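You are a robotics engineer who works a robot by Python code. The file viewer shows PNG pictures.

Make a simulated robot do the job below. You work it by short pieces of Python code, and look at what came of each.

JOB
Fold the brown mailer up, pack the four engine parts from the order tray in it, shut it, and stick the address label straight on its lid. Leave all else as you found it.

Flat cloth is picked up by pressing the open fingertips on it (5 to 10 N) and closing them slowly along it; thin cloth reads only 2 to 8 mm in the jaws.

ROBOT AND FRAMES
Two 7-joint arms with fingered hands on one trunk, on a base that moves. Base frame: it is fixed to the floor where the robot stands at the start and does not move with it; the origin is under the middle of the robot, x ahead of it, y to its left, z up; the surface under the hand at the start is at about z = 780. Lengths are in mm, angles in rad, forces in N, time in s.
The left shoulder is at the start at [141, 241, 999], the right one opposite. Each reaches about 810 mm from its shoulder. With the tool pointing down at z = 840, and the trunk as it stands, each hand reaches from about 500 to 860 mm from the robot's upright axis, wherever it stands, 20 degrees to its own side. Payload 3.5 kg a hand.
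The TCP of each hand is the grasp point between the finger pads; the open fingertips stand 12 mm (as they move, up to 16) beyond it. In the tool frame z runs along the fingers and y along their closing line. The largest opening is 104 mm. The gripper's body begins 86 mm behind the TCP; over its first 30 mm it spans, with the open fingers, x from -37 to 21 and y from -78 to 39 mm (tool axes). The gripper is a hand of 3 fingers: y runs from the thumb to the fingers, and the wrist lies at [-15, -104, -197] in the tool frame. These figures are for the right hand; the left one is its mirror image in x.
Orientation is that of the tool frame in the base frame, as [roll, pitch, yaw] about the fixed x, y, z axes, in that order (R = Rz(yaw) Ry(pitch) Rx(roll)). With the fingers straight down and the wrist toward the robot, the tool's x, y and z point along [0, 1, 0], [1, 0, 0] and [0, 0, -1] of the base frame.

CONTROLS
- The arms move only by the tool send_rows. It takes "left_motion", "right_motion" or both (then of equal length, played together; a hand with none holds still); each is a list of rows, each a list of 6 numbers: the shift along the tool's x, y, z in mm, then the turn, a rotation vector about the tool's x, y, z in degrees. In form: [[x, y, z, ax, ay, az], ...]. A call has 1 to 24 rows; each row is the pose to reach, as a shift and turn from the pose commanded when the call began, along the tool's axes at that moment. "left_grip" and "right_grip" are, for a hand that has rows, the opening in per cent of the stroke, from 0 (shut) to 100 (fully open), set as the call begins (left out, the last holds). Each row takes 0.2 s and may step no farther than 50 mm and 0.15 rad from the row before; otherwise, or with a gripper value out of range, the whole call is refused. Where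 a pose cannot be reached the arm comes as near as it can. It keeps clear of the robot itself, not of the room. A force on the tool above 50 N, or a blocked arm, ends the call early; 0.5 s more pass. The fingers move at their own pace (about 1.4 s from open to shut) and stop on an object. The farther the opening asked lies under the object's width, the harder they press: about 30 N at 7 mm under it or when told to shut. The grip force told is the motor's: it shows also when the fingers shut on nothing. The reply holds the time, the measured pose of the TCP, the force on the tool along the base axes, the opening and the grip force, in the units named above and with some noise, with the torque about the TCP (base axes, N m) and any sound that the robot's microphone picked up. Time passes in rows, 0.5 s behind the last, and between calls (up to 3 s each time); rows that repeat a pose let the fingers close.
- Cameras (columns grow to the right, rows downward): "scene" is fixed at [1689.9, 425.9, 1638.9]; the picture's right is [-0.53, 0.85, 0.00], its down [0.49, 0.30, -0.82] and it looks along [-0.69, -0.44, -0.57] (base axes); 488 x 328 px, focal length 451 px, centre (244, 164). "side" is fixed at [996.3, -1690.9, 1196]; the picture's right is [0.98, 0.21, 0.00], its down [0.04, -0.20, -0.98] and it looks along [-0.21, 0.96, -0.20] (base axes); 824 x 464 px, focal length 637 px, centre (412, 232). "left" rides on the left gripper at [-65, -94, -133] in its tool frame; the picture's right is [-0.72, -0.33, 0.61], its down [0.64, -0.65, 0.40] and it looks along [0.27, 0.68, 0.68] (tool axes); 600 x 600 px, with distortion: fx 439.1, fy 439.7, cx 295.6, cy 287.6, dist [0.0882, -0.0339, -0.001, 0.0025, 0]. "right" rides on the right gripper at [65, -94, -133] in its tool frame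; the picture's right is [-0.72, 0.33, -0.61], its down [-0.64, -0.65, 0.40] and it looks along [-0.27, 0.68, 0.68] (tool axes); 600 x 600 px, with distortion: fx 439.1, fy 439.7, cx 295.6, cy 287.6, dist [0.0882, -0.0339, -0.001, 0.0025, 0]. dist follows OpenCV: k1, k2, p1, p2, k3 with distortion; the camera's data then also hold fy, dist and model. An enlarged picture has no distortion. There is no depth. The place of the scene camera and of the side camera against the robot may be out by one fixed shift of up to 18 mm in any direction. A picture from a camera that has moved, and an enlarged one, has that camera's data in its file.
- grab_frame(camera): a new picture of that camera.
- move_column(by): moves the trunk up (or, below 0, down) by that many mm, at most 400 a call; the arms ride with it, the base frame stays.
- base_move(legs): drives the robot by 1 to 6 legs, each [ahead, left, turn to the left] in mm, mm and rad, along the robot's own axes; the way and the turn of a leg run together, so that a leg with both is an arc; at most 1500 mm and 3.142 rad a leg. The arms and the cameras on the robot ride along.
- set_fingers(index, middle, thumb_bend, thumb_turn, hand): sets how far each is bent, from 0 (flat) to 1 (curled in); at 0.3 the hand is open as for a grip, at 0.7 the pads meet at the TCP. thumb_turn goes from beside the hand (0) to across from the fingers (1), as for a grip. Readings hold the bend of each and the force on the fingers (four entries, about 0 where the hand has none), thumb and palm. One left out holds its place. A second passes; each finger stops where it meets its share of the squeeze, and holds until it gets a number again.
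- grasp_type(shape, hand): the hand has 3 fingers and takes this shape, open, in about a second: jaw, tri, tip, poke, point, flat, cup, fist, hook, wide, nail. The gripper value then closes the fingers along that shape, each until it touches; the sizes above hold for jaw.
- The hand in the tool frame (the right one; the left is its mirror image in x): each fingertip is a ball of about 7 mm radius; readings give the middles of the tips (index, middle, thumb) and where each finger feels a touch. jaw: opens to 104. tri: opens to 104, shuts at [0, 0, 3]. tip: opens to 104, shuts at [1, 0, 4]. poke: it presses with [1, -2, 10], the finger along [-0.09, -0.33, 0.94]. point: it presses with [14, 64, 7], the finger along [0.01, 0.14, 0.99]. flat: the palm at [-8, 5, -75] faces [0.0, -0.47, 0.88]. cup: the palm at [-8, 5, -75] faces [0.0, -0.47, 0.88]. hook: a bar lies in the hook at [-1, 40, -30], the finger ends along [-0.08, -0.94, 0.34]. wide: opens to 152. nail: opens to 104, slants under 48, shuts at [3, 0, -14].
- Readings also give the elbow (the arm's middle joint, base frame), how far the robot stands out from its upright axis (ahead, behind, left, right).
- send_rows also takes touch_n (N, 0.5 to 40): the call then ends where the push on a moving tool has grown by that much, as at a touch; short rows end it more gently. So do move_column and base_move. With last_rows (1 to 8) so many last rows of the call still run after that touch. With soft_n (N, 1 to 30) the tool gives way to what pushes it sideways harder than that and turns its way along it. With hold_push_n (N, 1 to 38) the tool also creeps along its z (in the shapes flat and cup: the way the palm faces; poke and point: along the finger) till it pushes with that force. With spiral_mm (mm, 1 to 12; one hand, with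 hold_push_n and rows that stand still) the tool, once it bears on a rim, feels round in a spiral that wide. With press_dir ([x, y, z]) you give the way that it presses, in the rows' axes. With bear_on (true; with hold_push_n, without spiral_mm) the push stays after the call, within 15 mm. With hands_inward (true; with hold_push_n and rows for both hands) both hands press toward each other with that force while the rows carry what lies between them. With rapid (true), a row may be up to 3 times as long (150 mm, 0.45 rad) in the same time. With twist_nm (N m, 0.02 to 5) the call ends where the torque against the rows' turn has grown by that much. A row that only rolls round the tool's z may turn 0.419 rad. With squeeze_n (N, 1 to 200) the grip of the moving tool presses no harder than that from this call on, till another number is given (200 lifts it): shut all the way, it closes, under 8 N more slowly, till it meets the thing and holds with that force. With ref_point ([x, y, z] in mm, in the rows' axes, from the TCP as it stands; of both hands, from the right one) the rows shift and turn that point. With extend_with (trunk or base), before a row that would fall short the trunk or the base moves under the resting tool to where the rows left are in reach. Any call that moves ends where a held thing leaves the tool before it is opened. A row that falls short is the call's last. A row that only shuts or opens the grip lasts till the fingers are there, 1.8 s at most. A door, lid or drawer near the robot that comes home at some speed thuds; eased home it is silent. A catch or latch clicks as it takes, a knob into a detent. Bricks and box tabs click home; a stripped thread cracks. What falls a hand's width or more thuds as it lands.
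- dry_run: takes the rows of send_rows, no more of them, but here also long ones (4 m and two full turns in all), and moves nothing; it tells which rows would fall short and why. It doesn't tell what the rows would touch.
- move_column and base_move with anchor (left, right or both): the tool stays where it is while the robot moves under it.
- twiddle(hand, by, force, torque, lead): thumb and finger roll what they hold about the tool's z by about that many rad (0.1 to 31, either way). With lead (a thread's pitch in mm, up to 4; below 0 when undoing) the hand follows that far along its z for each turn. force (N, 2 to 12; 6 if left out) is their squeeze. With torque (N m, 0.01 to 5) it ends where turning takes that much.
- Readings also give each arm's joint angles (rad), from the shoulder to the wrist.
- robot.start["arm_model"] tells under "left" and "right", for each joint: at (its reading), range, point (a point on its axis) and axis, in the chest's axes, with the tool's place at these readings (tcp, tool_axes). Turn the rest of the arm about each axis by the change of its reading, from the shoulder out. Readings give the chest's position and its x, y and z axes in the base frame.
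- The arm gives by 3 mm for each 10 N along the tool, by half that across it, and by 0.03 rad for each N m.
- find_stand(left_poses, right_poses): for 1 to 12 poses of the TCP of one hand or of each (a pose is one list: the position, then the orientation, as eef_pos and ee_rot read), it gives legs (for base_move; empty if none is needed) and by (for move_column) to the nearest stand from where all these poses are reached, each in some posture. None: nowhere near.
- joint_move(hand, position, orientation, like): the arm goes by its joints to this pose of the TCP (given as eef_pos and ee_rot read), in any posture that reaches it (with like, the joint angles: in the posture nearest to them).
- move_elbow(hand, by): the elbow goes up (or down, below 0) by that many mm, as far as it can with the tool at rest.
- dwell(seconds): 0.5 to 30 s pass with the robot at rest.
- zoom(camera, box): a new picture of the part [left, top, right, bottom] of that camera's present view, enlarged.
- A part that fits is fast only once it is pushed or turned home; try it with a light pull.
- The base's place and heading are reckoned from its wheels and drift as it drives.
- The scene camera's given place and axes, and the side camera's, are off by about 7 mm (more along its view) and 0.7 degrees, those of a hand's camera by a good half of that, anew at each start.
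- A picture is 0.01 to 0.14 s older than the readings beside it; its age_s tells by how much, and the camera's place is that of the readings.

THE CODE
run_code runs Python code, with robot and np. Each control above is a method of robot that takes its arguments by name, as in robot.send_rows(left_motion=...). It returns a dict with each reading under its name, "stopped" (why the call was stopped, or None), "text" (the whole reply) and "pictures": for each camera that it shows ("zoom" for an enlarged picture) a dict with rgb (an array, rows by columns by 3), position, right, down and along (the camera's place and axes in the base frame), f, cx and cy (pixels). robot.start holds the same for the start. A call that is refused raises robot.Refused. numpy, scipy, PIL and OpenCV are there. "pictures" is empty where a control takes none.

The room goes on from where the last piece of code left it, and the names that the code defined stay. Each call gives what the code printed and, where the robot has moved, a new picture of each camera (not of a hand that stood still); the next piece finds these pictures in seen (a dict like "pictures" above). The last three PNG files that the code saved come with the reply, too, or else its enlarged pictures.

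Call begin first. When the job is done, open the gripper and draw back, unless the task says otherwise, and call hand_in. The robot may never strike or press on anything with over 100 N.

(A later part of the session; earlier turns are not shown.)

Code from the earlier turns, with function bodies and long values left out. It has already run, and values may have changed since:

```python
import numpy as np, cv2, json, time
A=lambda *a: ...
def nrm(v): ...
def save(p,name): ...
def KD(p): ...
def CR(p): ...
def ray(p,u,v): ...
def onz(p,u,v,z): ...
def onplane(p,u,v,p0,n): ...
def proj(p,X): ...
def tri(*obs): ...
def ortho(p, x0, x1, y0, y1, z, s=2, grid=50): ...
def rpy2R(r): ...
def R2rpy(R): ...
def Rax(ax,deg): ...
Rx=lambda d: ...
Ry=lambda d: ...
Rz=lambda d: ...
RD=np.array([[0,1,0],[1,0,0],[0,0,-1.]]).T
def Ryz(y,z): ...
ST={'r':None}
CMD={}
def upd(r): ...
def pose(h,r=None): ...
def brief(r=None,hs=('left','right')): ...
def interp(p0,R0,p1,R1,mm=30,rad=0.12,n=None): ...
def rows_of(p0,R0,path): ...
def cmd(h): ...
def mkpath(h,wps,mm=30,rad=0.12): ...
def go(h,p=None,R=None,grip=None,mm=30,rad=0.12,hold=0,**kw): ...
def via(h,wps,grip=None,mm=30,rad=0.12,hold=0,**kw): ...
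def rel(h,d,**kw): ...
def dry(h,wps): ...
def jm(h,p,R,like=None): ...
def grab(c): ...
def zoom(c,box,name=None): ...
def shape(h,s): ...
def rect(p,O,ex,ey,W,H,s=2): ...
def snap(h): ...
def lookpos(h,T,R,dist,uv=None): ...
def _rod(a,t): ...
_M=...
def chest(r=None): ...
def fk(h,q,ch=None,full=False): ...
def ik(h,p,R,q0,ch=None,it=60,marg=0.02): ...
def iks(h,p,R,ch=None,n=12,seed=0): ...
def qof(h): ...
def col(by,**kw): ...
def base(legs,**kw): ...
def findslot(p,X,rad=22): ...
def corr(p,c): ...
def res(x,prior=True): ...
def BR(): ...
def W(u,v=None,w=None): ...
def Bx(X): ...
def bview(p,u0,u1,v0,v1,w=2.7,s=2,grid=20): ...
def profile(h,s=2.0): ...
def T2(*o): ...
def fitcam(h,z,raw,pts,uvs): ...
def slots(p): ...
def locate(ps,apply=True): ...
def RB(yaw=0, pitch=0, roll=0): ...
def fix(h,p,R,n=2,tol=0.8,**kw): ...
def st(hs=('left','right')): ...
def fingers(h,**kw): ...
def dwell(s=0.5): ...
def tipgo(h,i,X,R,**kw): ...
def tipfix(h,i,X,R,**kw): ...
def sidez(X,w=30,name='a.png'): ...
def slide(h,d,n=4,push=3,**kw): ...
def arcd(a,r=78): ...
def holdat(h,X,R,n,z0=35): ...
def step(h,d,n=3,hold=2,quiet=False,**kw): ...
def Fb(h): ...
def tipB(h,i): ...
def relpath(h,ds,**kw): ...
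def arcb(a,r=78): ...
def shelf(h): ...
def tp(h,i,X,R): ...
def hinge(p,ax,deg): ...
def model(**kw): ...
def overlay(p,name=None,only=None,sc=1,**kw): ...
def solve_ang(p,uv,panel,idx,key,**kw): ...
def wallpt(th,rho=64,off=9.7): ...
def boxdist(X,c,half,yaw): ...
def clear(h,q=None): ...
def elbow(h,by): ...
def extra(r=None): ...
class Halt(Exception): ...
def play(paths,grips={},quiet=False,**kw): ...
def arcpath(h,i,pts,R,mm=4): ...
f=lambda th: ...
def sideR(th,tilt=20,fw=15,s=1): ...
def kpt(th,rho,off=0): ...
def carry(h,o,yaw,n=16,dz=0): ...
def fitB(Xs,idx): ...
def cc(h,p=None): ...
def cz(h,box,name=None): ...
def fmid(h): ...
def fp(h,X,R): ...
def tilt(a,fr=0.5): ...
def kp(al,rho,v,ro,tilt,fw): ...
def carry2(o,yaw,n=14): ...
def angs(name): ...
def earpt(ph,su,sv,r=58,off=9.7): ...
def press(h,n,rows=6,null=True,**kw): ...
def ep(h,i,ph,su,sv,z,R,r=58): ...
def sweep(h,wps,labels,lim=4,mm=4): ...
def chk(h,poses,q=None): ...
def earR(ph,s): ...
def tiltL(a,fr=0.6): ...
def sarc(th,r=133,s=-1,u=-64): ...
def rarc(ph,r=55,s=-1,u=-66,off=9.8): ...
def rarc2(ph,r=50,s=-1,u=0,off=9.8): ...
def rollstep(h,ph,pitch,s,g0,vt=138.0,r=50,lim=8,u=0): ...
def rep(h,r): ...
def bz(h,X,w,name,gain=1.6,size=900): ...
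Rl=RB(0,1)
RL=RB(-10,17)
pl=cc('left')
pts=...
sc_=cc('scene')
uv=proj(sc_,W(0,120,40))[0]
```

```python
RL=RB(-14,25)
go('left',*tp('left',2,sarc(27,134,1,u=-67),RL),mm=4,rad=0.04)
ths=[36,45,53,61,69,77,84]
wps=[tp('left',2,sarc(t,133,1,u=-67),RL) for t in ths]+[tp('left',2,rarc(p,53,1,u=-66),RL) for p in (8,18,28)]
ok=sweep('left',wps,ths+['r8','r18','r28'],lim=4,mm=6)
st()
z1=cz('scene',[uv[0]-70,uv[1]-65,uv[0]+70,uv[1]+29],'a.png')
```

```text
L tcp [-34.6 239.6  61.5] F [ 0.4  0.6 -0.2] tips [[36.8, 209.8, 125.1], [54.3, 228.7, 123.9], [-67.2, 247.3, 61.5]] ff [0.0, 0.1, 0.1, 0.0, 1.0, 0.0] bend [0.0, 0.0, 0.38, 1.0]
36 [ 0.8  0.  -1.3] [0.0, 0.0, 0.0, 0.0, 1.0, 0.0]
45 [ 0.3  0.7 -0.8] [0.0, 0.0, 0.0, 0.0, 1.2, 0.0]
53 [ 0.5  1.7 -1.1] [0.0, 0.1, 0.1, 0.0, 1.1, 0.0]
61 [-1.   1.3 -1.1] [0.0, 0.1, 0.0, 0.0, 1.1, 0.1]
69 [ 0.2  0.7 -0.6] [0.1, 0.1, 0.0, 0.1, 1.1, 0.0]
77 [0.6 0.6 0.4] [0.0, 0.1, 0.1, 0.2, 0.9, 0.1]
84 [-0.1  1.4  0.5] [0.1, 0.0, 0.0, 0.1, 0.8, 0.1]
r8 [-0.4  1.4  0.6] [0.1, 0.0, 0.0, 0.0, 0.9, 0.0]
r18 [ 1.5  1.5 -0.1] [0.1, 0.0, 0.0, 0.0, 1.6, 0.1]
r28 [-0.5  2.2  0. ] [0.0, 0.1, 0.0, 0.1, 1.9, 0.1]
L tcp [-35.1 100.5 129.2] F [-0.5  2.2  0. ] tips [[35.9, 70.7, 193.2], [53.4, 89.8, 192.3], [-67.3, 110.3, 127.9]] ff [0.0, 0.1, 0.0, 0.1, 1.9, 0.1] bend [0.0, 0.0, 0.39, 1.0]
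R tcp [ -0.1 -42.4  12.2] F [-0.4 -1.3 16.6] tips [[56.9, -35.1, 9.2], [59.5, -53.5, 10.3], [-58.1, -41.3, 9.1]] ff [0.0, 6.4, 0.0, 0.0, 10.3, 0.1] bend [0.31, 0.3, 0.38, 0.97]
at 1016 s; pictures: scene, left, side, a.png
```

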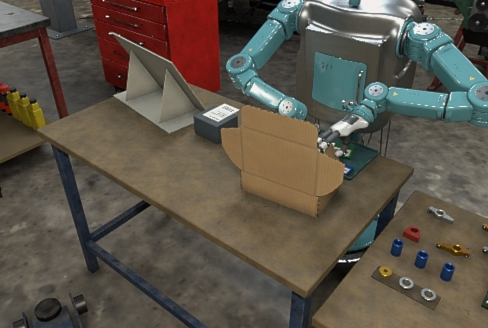

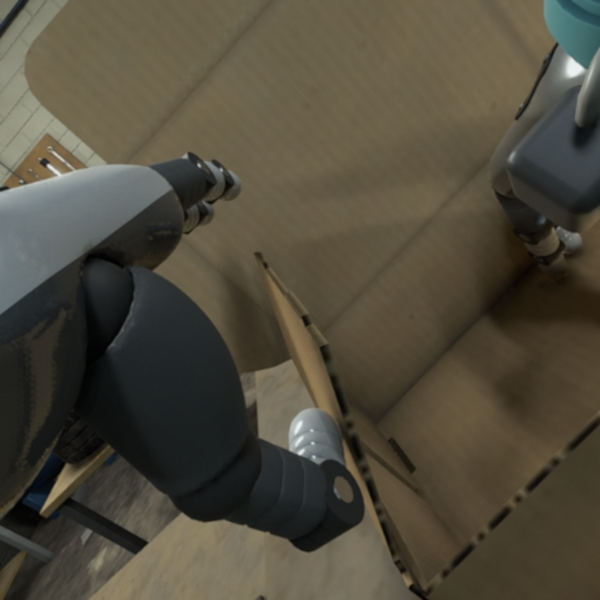

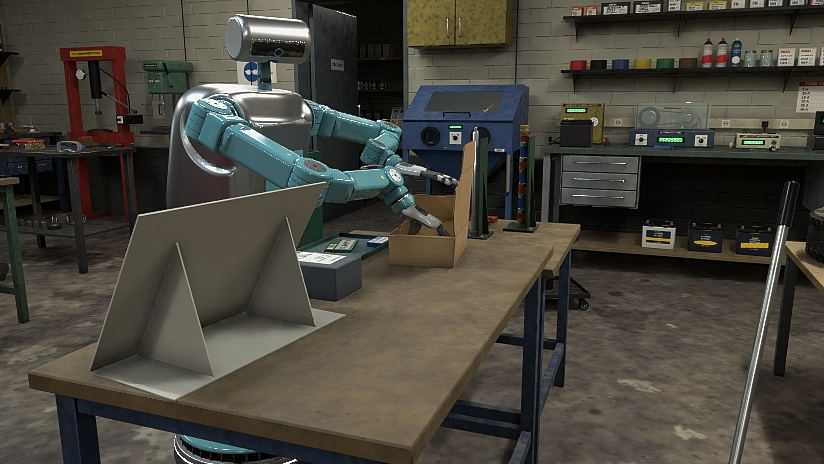

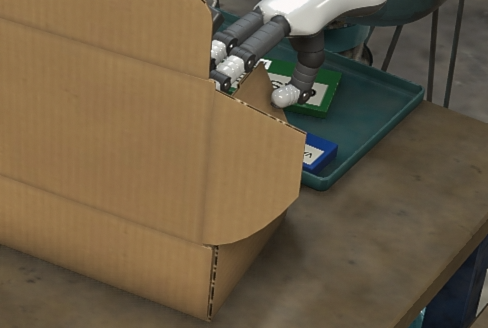

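```python
phs=[38,48,58,68,74]
wp=lambda p: tp('left',2,rarc(p,52,1,u=-62+(p-28)*0.1),RB(-14,25-(p-28)*0.15))
ok=sweep('left',[wp(p) for p in phs],phs,lim=5,mm=5)
if ok:
    via('left',[wp(p) for p in (60,45,28)],mm=10,quiet=True)
    via('left',[tp('left',2,W(-66,v,z),RL) for v,z in [(135,130),(155,127),(175,120),(215,110),(240,110)]],mm=10)
    ps=[(W(-20,260,170),RB(-45,15)),(W(0,235,120),RB(-90,15)),(W(0,150,125),RB(-90,15)),(W(0,105,80),RB(-90,15)),(W(0,122,25),RB(-90,0))]
    chk('left',ps)
```

```text
38 [-0.8  1.7  2. ] [0.0, 0.0, 0.0, 0.0, 2.7, 0.0]
48 [-0.7  2.3  0.9] [0.0, 0.2, 0.1, 0.0, 2.9, 0.0]
58 [0.6 2.1 0.9] [0.0, 0.0, 0.0, 0.0, 2.5, 0.0]
68 [-0.5  1.6  1.2] [0.0, 0.0, 0.0, 0.0, 2.4, 0.0]
74 [-0.2  1.2  1.8] [0.1, 0.1, 0.1, 0.0, 2.4, 0.0]
L tcp [-34.5 233.2 111.8] F [ 0.3 -0.8  1. ] tips [[36.9, 203.3, 175.3], [54.4, 222.3, 174.2], [-68.0, 240.4, 111.3]] ff [0.1, 0.1, 0.0, 0.0, 0.1, 0.0] bend [0.0, 0.0, 0.39, 1.0]
  err 0.0 q [1.44, 1.51, -1.37, 1.97, 1.81, -0.6, -0.38] marg 0.54 {'table': 238, 'tray': 267, 'disp': 587, 'board': 777}
  err 0.0 q [1.41, 1.08, -1.35, 1.29, 2.35, -1.25, -1.47] marg 0.51 {'table': 191, 'tray': 253, 'disp': 587, 'board': 777}
  err 0.2 q [1.44, 0.98, -1.39, 1.45, 2.27, -1.08, -1.27] marg 0.59 {'table': 191, 'tray': 212, 'disp': 558, 'board': 755}
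  err 0.1 q [1.38, 0.87, -1.42, 1.42, 2.23, -0.96, -1.27] marg 0.63 {'table': 146, 'tray': 162, 'disp': 504, 'board': 709}
  err 0.1 q [1.44, 0.8, -1.59, 1.4, 1.99, -0.93, -1.11] marg 0.87 {'table': 112, 'tray': 131, 'disp': 482, 'board': 692}
at 1030 s; pictures: scene, left, side
```

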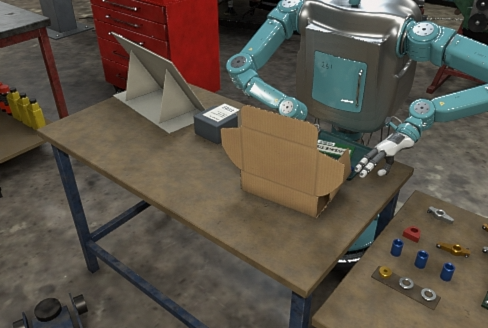

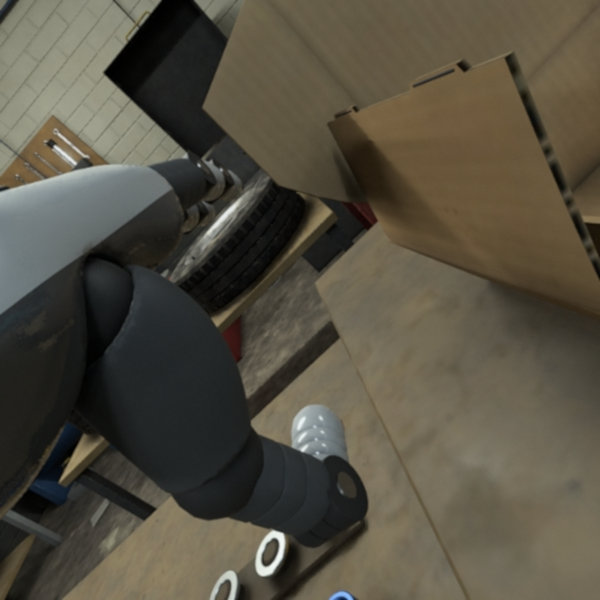

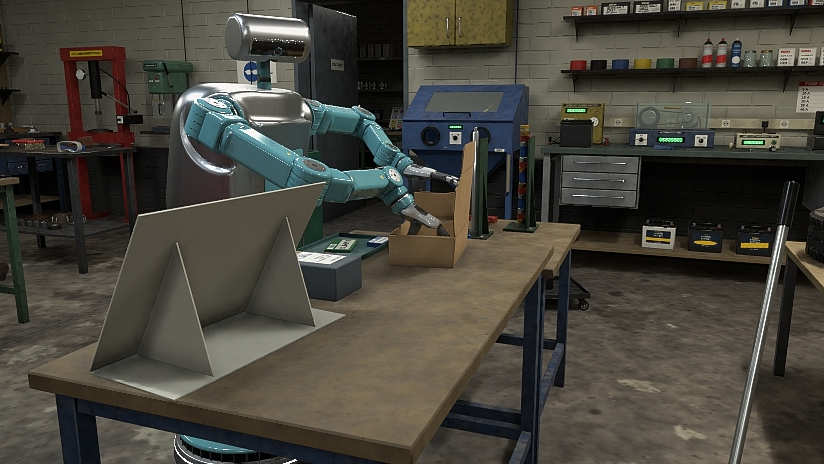

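```python
go('left',W(-25,240,135),RB(-20,20),quiet=True)
shape('left','jaw'); go('left',grip=55,hold=6,quiet=True)
R9=RB(-90,15)
via('left',[(W(0,240,140),RB(-55,15)),(W(0,235,122),R9)],quiet=True)
fix('left',W(0,232,120),R9)
print(qof('left').round(2)); st(('left',))
wps=[fp('left',W(0,v,z),R9) for v,z in [(165,126),(145,128),(128,130)]]+[fp('left',rarc2(p,52,1),R9) for p in (25,40,55,70,82,92)]
ok=sweep('left',wps,[165,145,128,25,40,55,70,82,92],lim=5,mm=6)
st()
```

```text
[ 1.5  1.1 -1.4  1.3  2.4 -1.2 -1.5]
L tcp [ -1.  231.7 119.3] F [-0.6 -0.3 -0.3] tips [[-6.0, 196.9, 125.1], [9.8, 195.6, 125.1], [-1.0, 265.9, 107.2]] ff [0.0, 0.0, 0.0, 0.0, 0.0, 0.1] bend [0.48, 0.48, 0.48, 1.0]
165 [ 0.7 -0.1 -0.8] [0.0, 0.0, 0.1, 0.0, 0.0, 0.2]
145 [-0.1 -0.8  0.8] [0.0, 0.3, 0.0, 0.1, 0.0, 0.0]
128 [0.4 0.4 0.1] [0.0, 0.2, 0.1, 0.0, 0.1, 0.1]
25 [-0.2  0.2  0.4] [0.0, 0.4, 0.0, 0.0, 0.1, 0.0]
40 [ 0.3 -0.4  0.7] [0.9, 0.0, 0.0, 0.0, 0.0, 0.0]
55 [-0.2  1.1  1.3] [1.6, 0.0, 0.0, 0.0, 0.1, 0.1]
70 [-0.7  0.6  1.3] [1.4, 0.7, 0.0, 0.0, 0.1, 0.0]
82 [0.5 0.9 2.1] [0.0, 1.8, 0.0, 0.0, 0.0, 0.1]
92 [0.9 0.5 2.2] [0.1, 2.0, 0.1, 0.1, 0.1, 0.0]
L tcp [ -2.6 102.9  81.7] F [0.9 0.5 2.2] tips [[-8.4, 67.4, 87.6], [8.9, 66.7, 86.9], [-2.6, 137.1, 69.6]] ff [0.1, 2.0, 0.1, 0.1, 0.1, 0.0] bend [0.48, 0.47, 0.48, 1.0]
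R tcp [ -0.3 -42.4  12.5] F [ 0.2 -0.7 17.7] tips [[56.7, -35.1, 9.7], [58.5, -53.6, 10.9], [-58.3, -41.2, 9.2]] ff [0.0, 8.2, 0.1, 0.0, 9.7, 0.0] bend [0.31, 0.3, 0.38, 0.97]
at 1051 s; pictures: scene, left, side
```

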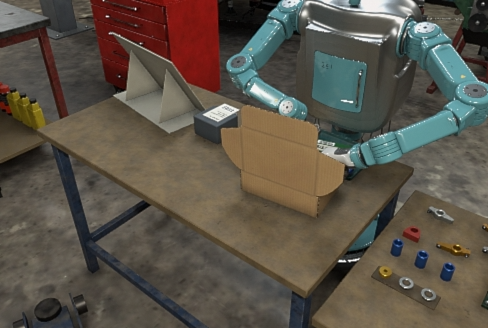

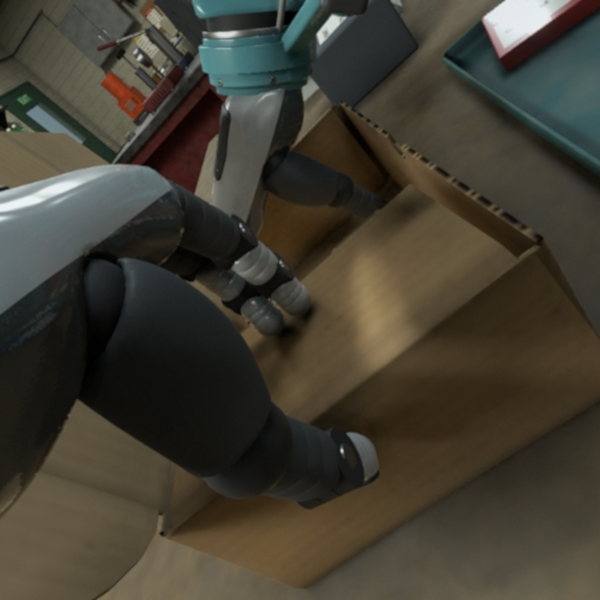

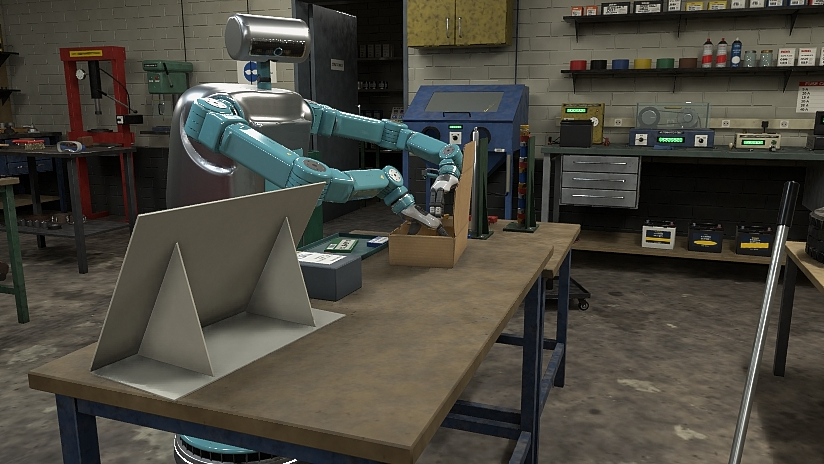

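```python
g=55
for ph,pi in [(102,14),(112,12),(122,10),(132,8),(142,5),(151,3),(159,1),(165,0)]:
    g,ok=rollstep('left',ph,pi,1,g,r=50 if ph<140 else 54)
    if not ok: break
st()
```

```text
102 g 55 [ 0.  -1.3  1.2] [0.0, 1.5, 0.0, 0.0, 0.0, 0.0] f [-7.5 68.8 79.9] t [ -1.8 138.9  63.2]
112 g 55 [ 1.3 -0.4  1.2] [0.2, 1.5, 0.1, 0.0, 0.1, 0.1] f [-9.2 69.9 71.3] t [ -3.5 140.6  57.4]
122 g 49.1 [ 0.9 -1.8  1.8] [0.4, 1.7, 0.0, 0.0, 0.1, 0.0] f [-9.2 72.2 61.7] t [ -2.7 138.6  50.9]
132 g 45.0 [-0.3 -1.4  0.8] [0.8, 1.2, 0.1, 0.1, 0.1, 0.0] f [-8.  74.7 52.3] t [ -2.9 136.6  44. ]
142 g 45.0 [ 0.  -1.1  2.9] [0.9, 1.5, 0.0, 0.0, 0.0, 0.1] f [-10.1  78.5  42.7] t [ -3.8 139.9  37.4]
151 g 35.9 [-0.3 -1.2  0.8] [1.5, 0.4, 0.1, 0.1, 1.4, 0.1] f [-11.   85.2  37.9] t [ -5.5 132.2  37.4]
(false held-thing stop, resuming)
159 g 29.8 [ 0.4 -0.9  1.8] [1.3, 0.7, 0.0, 0.0, 0.3, 0.1] f [-7.9 94.2 35.2] t [ -1.5 134.2  34.5]
(false held-thing stop, resuming)
165 g 24.9 [-0.  -3.4  1.5] [1.6, 1.9, 0.1, 0.0, 0.1, 0.0] f [-10.1  95.   30.2] t [ -4.5 138.1  30.2]
L tcp [ -4.1 116.7  34.2] F [-0.  -3.4  1.5] tips [[-10.1, 95.0, 30.2], [7.4, 95.3, 30.2], [-4.5, 138.1, 30.2]] ff [1.6, 1.9, 0.1, 0.0, 0.1, 0.0] bend [0.59, 0.59, 0.6, 1.0]
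R tcp [  0.8 -42.9  12.3] F [ 0.4  1.  18.1] tips [[57.8, -35.9, 9.5], [60.5, -53.9, 9.9], [-57.0, -41.6, 9.5]] ff [0.0, 8.8, 0.0, 0.0, 9.1, 0.0] bend [0.31, 0.3, 0.38, 0.97]
at 1071 s; pictures: scene, left, side
```

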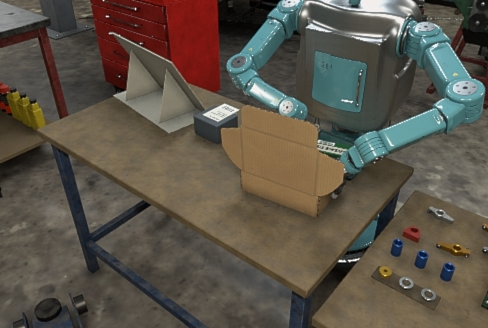

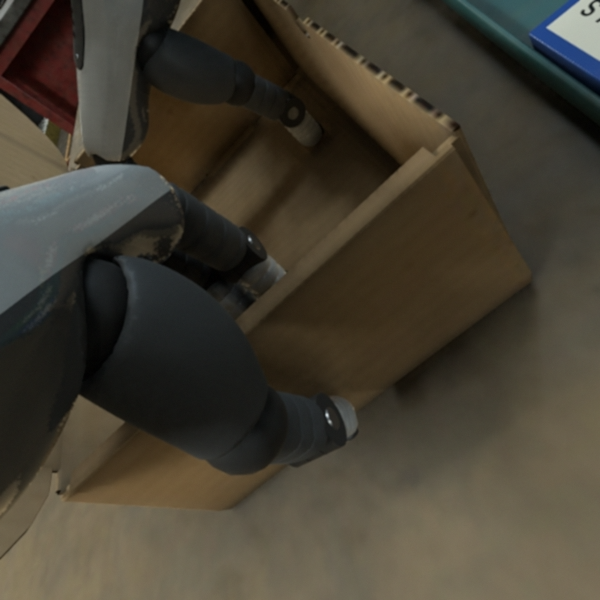

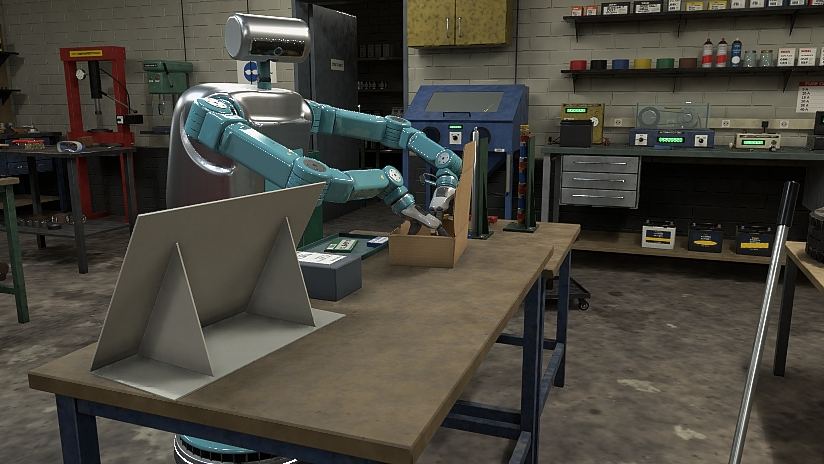

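```python
R90=RB(-90,0)
go('left',W(-2,118,29),R90,mm=3)
for sq,dv in ((14,1),(21,1),(28,1.5),(30,2)):
    r=step('left',[0,dv,0],n=2,hold=4,quiet=True,left_grip=0,squeeze_n=sq); rep('left',r)
    if r['left_width']<14.2 or 'click' in r['text']: break
r=step('left',[0,0,0],n=1,hold=5,quiet=True,left_grip=0,squeeze_n=8); rep('left',r)
```

```text
L tcp [ -3.4 115.7  31.4] F [ 0.7 -3.8  4.8] tips [[-9.1, 96.7, 26.9], [8.5, 96.6, 27.6], [-3.7, 137.1, 27.3]] ff [3.4, 2.6, 0.1, 0.1, 0.1, 0.0] bend [0.61, 0.61, 0.6, 1.0]
None 21.5 14.1 [11.4, 5.5, 0.0, 0.0, 10.2, 0.0] [[-6.9, 16.1, 4.3], [10.8, 16.6, 5.1], [0.0, -9.3, 2.8]] [ 0.1 -5.4  3.6] [-8.8 96.  27.5] [ -2.9 131.1  28.6] []
None 20.9 20.5 [12.9, 7.4, 0.1, 0.1, 15.0, 0.0] [[-5.7, 14.7, 5.3], [11.0, 14.9, 4.2], [0.0, -8.0, 2.2]] [-0.1 -4.6  3.1] [-8.4 99.7 27. ] [ -2.9 131.6  28.3] []
None 18.0 27.7 [15.5, 7.0, 0.1, 0.0, 20.4, 0.1] [[-7.6, 12.8, 3.9], [11.9, 11.8, 3.2], [0.4, -4.9, 0.9]] [ 1.3 -2.1  2.4] [-10.6 103.8  27.1] [ -3.2 128.   29.3] []
None 14.1 29.5 [17.2, 6.5, 0.0, 0.0, 22.2, 0.0] [[-0.8, 8.0, 2.3], [10.5, 7.4, 2.3], [1.0, -0.6, 0.0]] [-4.8 -0.1  3.9] [ -4.6 111.7  25.7] [ -2.3 130.3  26.6] []
  | heard: click, click
None 12.7 7.8 [4.0, 1.5, 0.0, 0.0, 4.2, 0.0] [[-6.1, 7.8, 3.5], [11.6, 8.2, 3.0], [-0.6, -2.0, 1.8]] [-0.5 -1.4  3.6] [ -7.5 111.9  25.1] [ -2.2 131.9  27. ] ['heard: click, click']
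at 1082 s; pictures: scene, left, side
```

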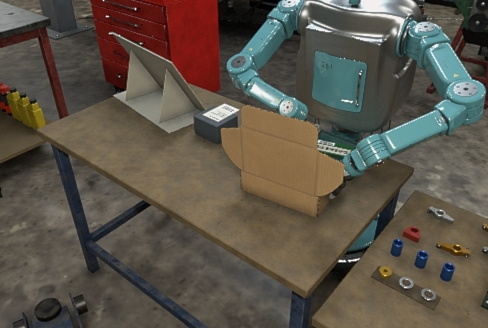

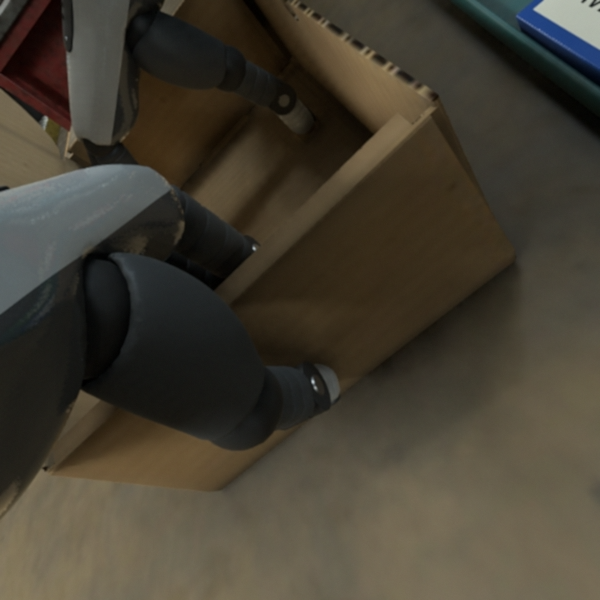

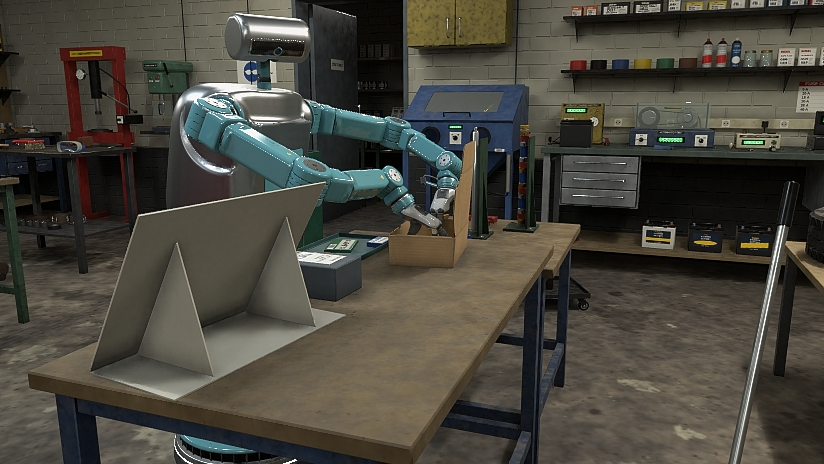

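```python
r=step('left',[0,1,0],n=1,hold=5,quiet=True,left_grip=40,squeeze_n=200); rep('left',r)
go('left',W(-2,122,125),R90,mm=15,quiet=True)
go('left',W(-30,190,160),RB(-55,10),quiet=True)
CMD.pop('right',None)
go('right',W(-2,-42,60),Rl,mm=10,quiet=True)
go('right',W(-8,-42,120),Rl,mm=20,quiet=True)
go('right',W(-40,-100,150),RB(35,5),quiet=True)
st()
kwb=dict(F=87,K=88,FL=90,FR=90,KL=90,KR=90,SR=90,IR=180,SL=90,IL=180)
pl=cc('left');pr=cc('right')
overlay(pl,'a.png',sc=2,**kwb); overlay(pr,'c.png',sc=2,**kwb)
z2=sidez(W(0,-50,140),140,'b.png'); overlay(z2,'b.png',**kwb)
```

```text
None 41.1 0.2 [0.0, 0.0, 0.0, 0.0, 0.0, 0.0] None [-0.7 -0.5  0.2] [-8.3 96.  25. ] [ -1.7 151.6  26.5] []
L tcp [-29.2 191.1 160.4] F [-0.8  0.3  0.8] tips [[-18.1, 164.5, 161.2], [-4.3, 174.1, 160.6], [-44.3, 213.8, 152.5]] ff [0.0, 0.1, 0.0, 0.1, 0.0, 0.0] bend [0.54, 0.54, 0.54, 1.0]
R tcp [-41.7 -99.3 149.6] F [-0.3 -0.5  0.4] tips [[0.9, -60.6, 150.3], [13.0, -75.1, 150.8], [-89.7, -133.6, 143.4]] ff [0.0, 0.0, 0.1, 0.1, 0.1, 0.1] bend [0.31, 0.3, 0.35, 0.97]
at 1097 s; pictures: scene, right, left, side, a.png, c.png, b.png
```

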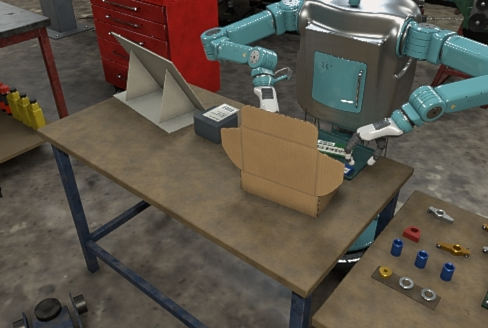

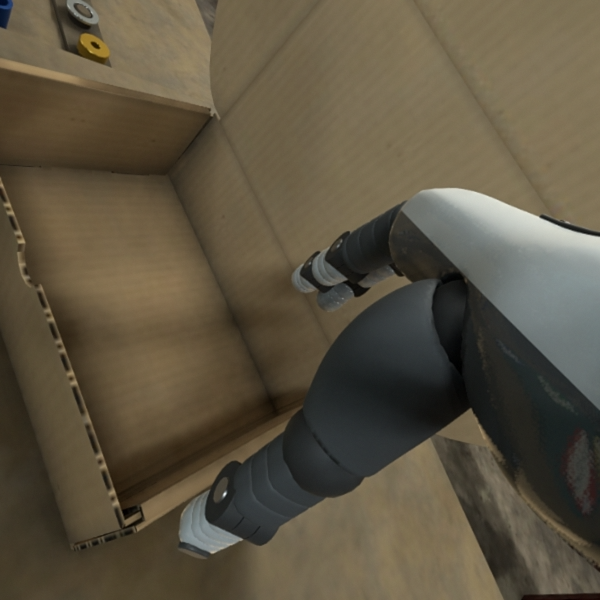

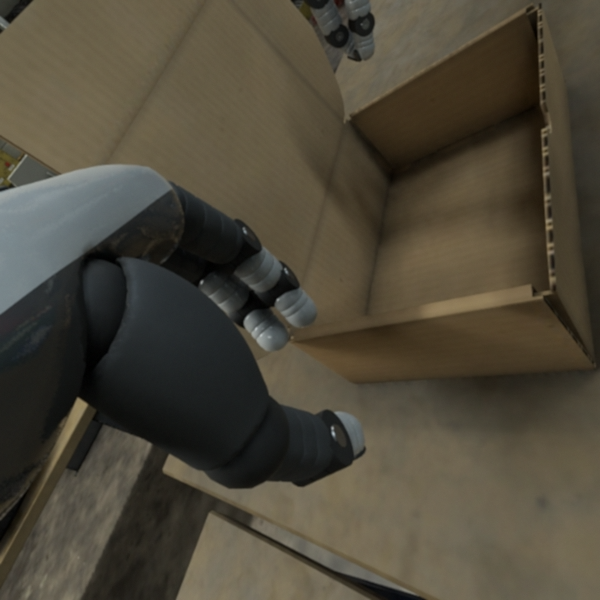

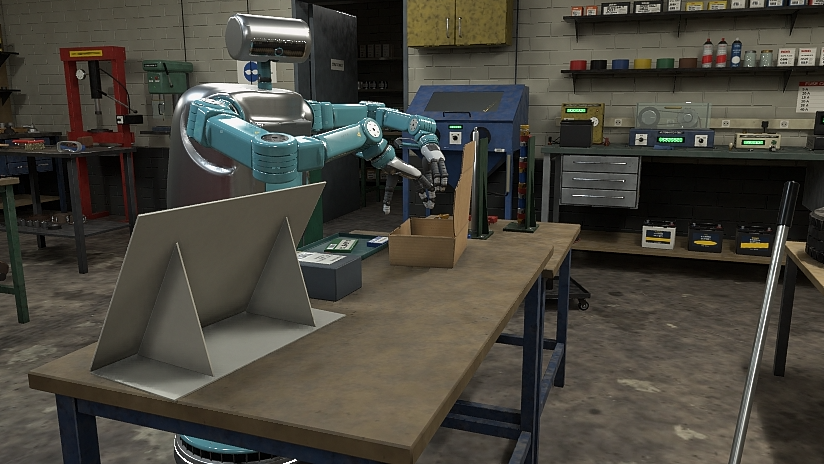

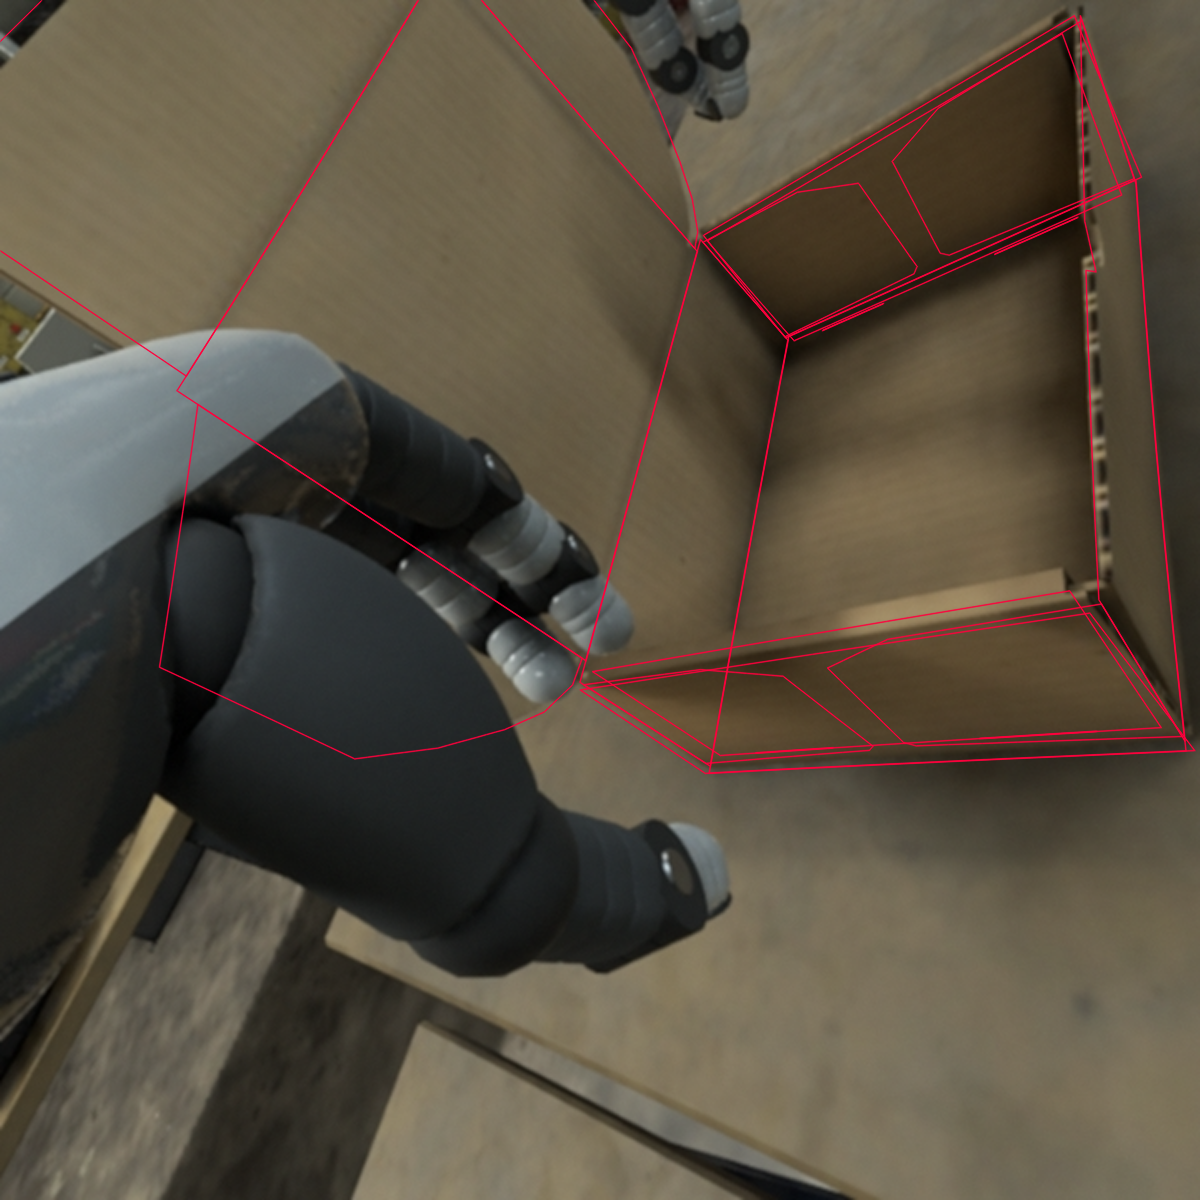

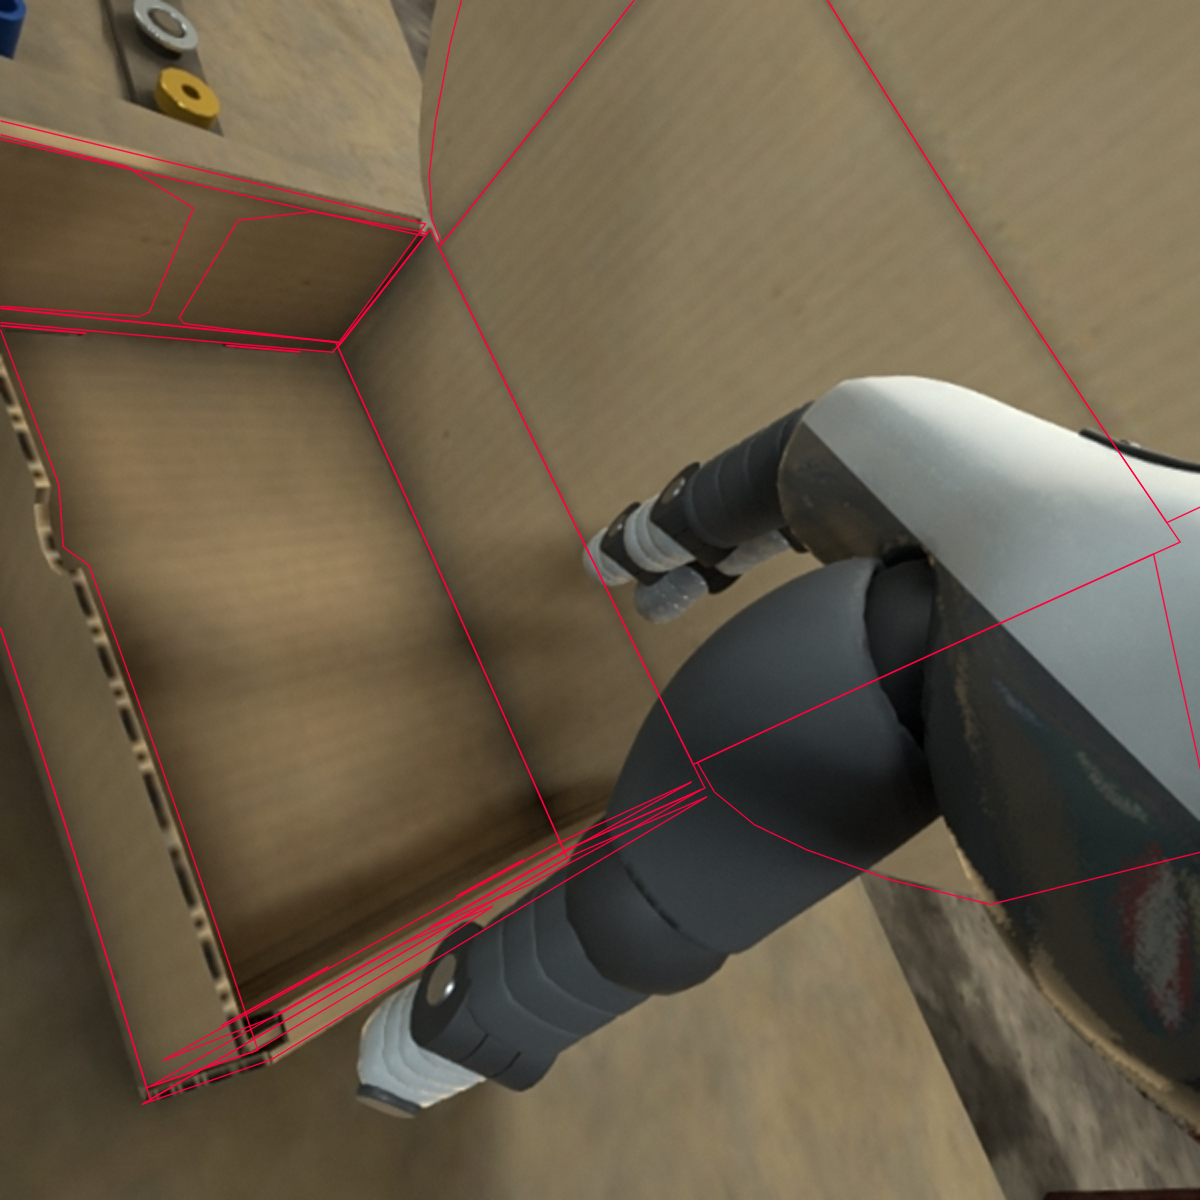

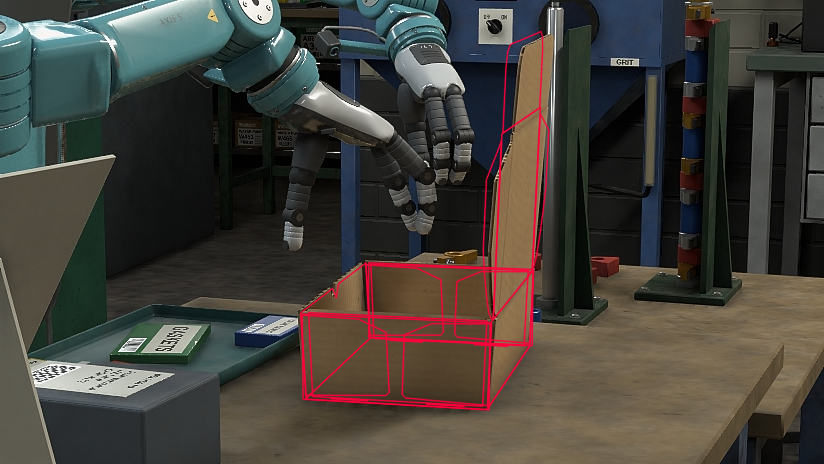

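```python
print(ST['r']['robot x, y, heading'], ST['r']['chest position'], ST['r']['left_elbow'], ST['r']['right_elbow'])
print(fk('right',qof('right'),None,True)[2].round(0))
go('left',W(-40,200,200),RB(-60,10),quiet=True)
go('right',W(-40,-200,200),RB(60,10),quiet=True)
```

```text
[134.0, -14.8, -0.122] [196.0, -24.2, 1151.0] [378.2, 485.0, 1147.3] [431.4, -433.1, 1082.1]
[[ 194. -199. 1148.]
 [ 186. -265. 1148.]
 [ 253. -323. 1127.]
 [ 428. -436. 1081.]
 [ 484. -362. 1088.]
 [ 549. -186. 1117.]
 [ 579. -165. 1076.]]
at 1102 s; pictures: scene, right, left, side
```

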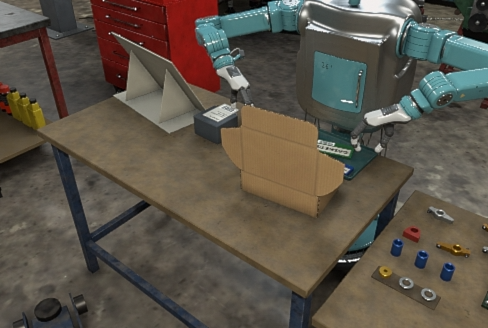

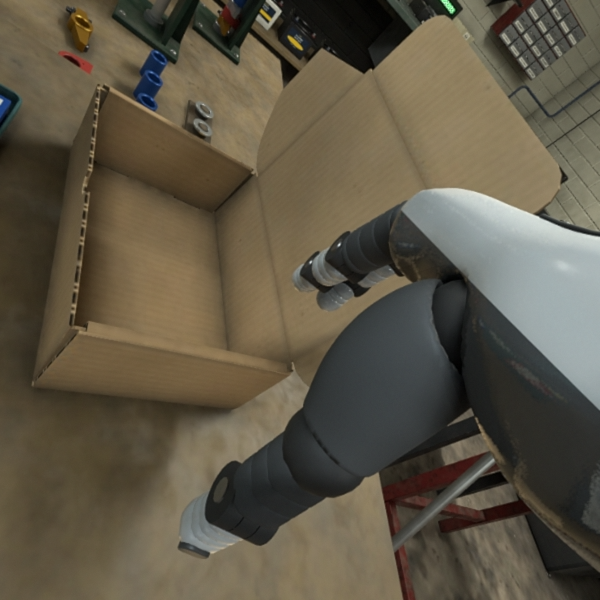

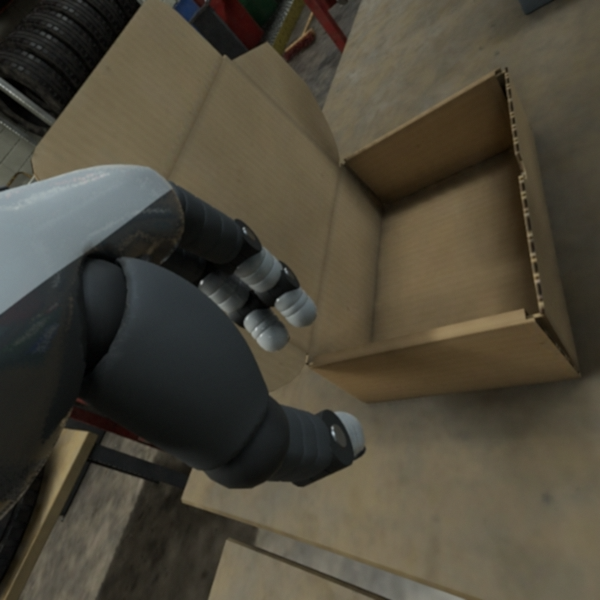

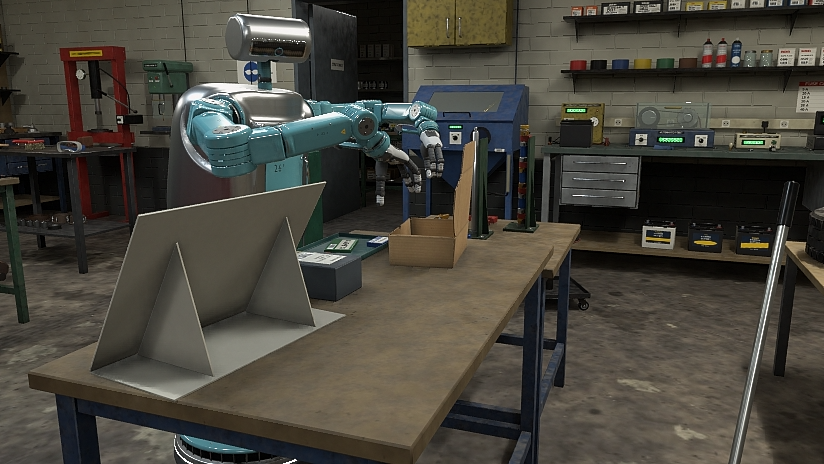

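```python
ch0=chest(); print(ch0)
def RW(yaw=0,pitch=0,roll=0): return Rz(yaw)@Ry(-pitch)@Rx(roll)@RD
tests=[('right',A(350,-145,800),RW(-5)),('right',A(440,-145,800),RW(-5)),('right',A(350,-145,950),RW(-5)),('right',W(10,-50,20),RB(0)),('right',W(10,-50,130),RB(0)),
       ('left',A(430,30,800),RW(-15)),('left',A(520,85,800),RW(-10)),('left',W(10,40,20),RB(0)),('left',W(10,40,130),RB(0))]
for d in (-120,-170,-220):
    ch=(ch0[0]+d*A(np.cos(-.122),np.sin(-.122),0),ch0[1]); print(d)
    for h,p,R in tests:
        q,e,a=ik(h,p,R,A(1.3,0.7,-1.5,1.9,0.5,-1.3,1.5),ch); rg=_M[h][5]
        print('  ',h,p.round(0),'err',round(e,1),np.round(q,2).tolist(),round(min((q-rg[:,0]).min(),(rg[:,1]-q).min()),2))
```

```text
(array([ 196. ,  -24.4, 1151. ]), array([[ 1. ,  0.1,  0.2],
       [-0.1,  1. , -0. ],
       [-0.2, -0. ,  1. ]]))
-120
   right [ 350. -145.  800.] err 0.0 [1.14, 0.63, -1.7, 2.44, 0.24, -1.76, 1.7] 0.07
   right [ 440. -145.  800.] err 0.0 [1.24, 0.6, -1.61, 2.17, 0.4, -1.54, 1.57] 0.35
   right [ 350. -145.  950.] err 24.5 [1.54, 0.49, -1.36, 2.49, 0.95, -1.99, 1.76] 0.02
   right [693. -56. 800.] err 0.2 [1.43, -0.16, -1.49, 0.59, 0.8, -0.9, 0.87] 0.24
   right [693. -56. 910.] err 0.0 [1.6, -0.06, -1.42, 0.84, 0.87, -1.14, 0.88] 0.34
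   left [430.  30. 800.] err 0.0 [1.23, 0.62, -1.64, 2.26, 0.36, -1.54, 1.54] 0.25
   left [520.  85. 800.] err 0.0 [1.29, 0.77, -1.57, 2.06, 0.49, -1.3, 1.4] 0.45
   left [694.  34. 800.] err 0.2 [1.41, 0.32, -1.5, 1.15, 0.7, -1.07, 1.14] 0.72
   left [694.  34. 910.] err 0.1 [1.58, 0.38, -1.44, 1.29, 0.84, -1.27, 1.09] 0.74
-170
   right [ 350. -145.  800.] err 0.0 [1.2, 0.64, -1.64, 2.31, 0.34, -1.62, 1.63] 0.21
   right [ 440. -145.  800.] err 0.2 [1.29, 0.57, -1.57, 2.0, 0.47, -1.42, 1.48] 0.52
   right [ 350. -145.  950.] err 0.0 [1.51, 0.61, -1.35, 2.47, 0.86, -1.87, 1.63] 0.04
   right [693. -56. 800.] err 48.6 [1.53, -0.19, -1.99, 0.45, 1.34, -0.72, 0.84] 0.21
   right [693. -56. 910.] err 23.0 [1.67, -0.2, -1.64, 0.45, 1.18, -0.95, 0.7] 0.2
   left [430.  30. 800.] err 0.0 [1.27, 0.6, -1.6, 2.1, 0.44, -1.41, 1.45] 0.41
   left [520.  85. 800.] err 0.0 [1.33, 0.7, -1.55, 1.87, 0.57, -1.2, 1.3] 0.65
   left [694.  34. 800.] err 0.1 [1.44, 0.12, -1.47, 0.69, 0.82, -0.91, 0.9] 0.52
   left [694.  34. 910.] err 0.1 [1.61, 0.22, -1.42, 0.91, 0.9, -1.14, 0.89] 0.62
-220
   right [ 350. -145.  800.] err 0.0 [1.25, 0.63, -1.6, 2.15, 0.42, -1.49, 1.54] 0.36
   right [ 440. -145.  800.] err 0.0 [1.33, 0.52, -1.55, 1.8, 0.54, -1.3, 1.38] 0.7
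   right [ 350. -145.  950.] err 0.1 [1.54, 0.63, -1.36, 2.3, 0.85, -1.73, 1.5] 0.21
   right [693. -56. 800.] err 106.6 [1.51, -0.15, -2.01, 0.45, 1.4, -0.7, 0.81] 0.25
   right [693. -56. 910.] err 75.4 [1.65, -0.17, -1.69, 0.45, 1.23, -0.91, 0.69] 0.23
   left [430.  30. 800.] err 0.1 [1.32, 0.57, -1.57, 1.92, 0.52, -1.3, 1.36] 0.59
   left [520.  85. 800.] err 0.2 [1.37, 0.62, -1.54, 1.64, 0.65, -1.1, 1.19] 0.87
   left [694.  34. 800.] err 45.7 [1.55, 0.02, -2.0, 0.45, 1.41, -0.7, 0.83] 0.42
   left [694.  34. 910.] err 16.1 [1.67, -0.01, -1.58, 0.38, 1.18, -0.94, 0.64] 0.35
at 1102 s; pictures: none, as the robot has not moved
```

```python
r=base([[-160,-15,0.10]]); CMD.clear(); print(r['stopped'],r['robot x, y, heading'],r['chest position'])
print(pose('left')[0],pose('right')[0])
go('left',A(470,170,960),RW(-95,-10),quiet=True)
go('right',A(430,-250,960),RW(90,-10),quiet=True)
print(qof('left').round(2),qof('right').round(2))
```

```text
None [-24.2, -20.7, -0.024] [39.3, -20.4, 1152.3]
None [-24.2, -20.7, -0.024] [39.3, -20.4, 1152.3]
[466.3 242.8 981. ] [ 496.9 -157.2  975.6]
[ 1.9  0.9 -1.6  1.7  2.  -1.2 -0.9] [ 1.5  1.  -1.2  1.8  1.8 -1.4 -0.7]
at 1109 s; pictures: scene, right, left, side
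```

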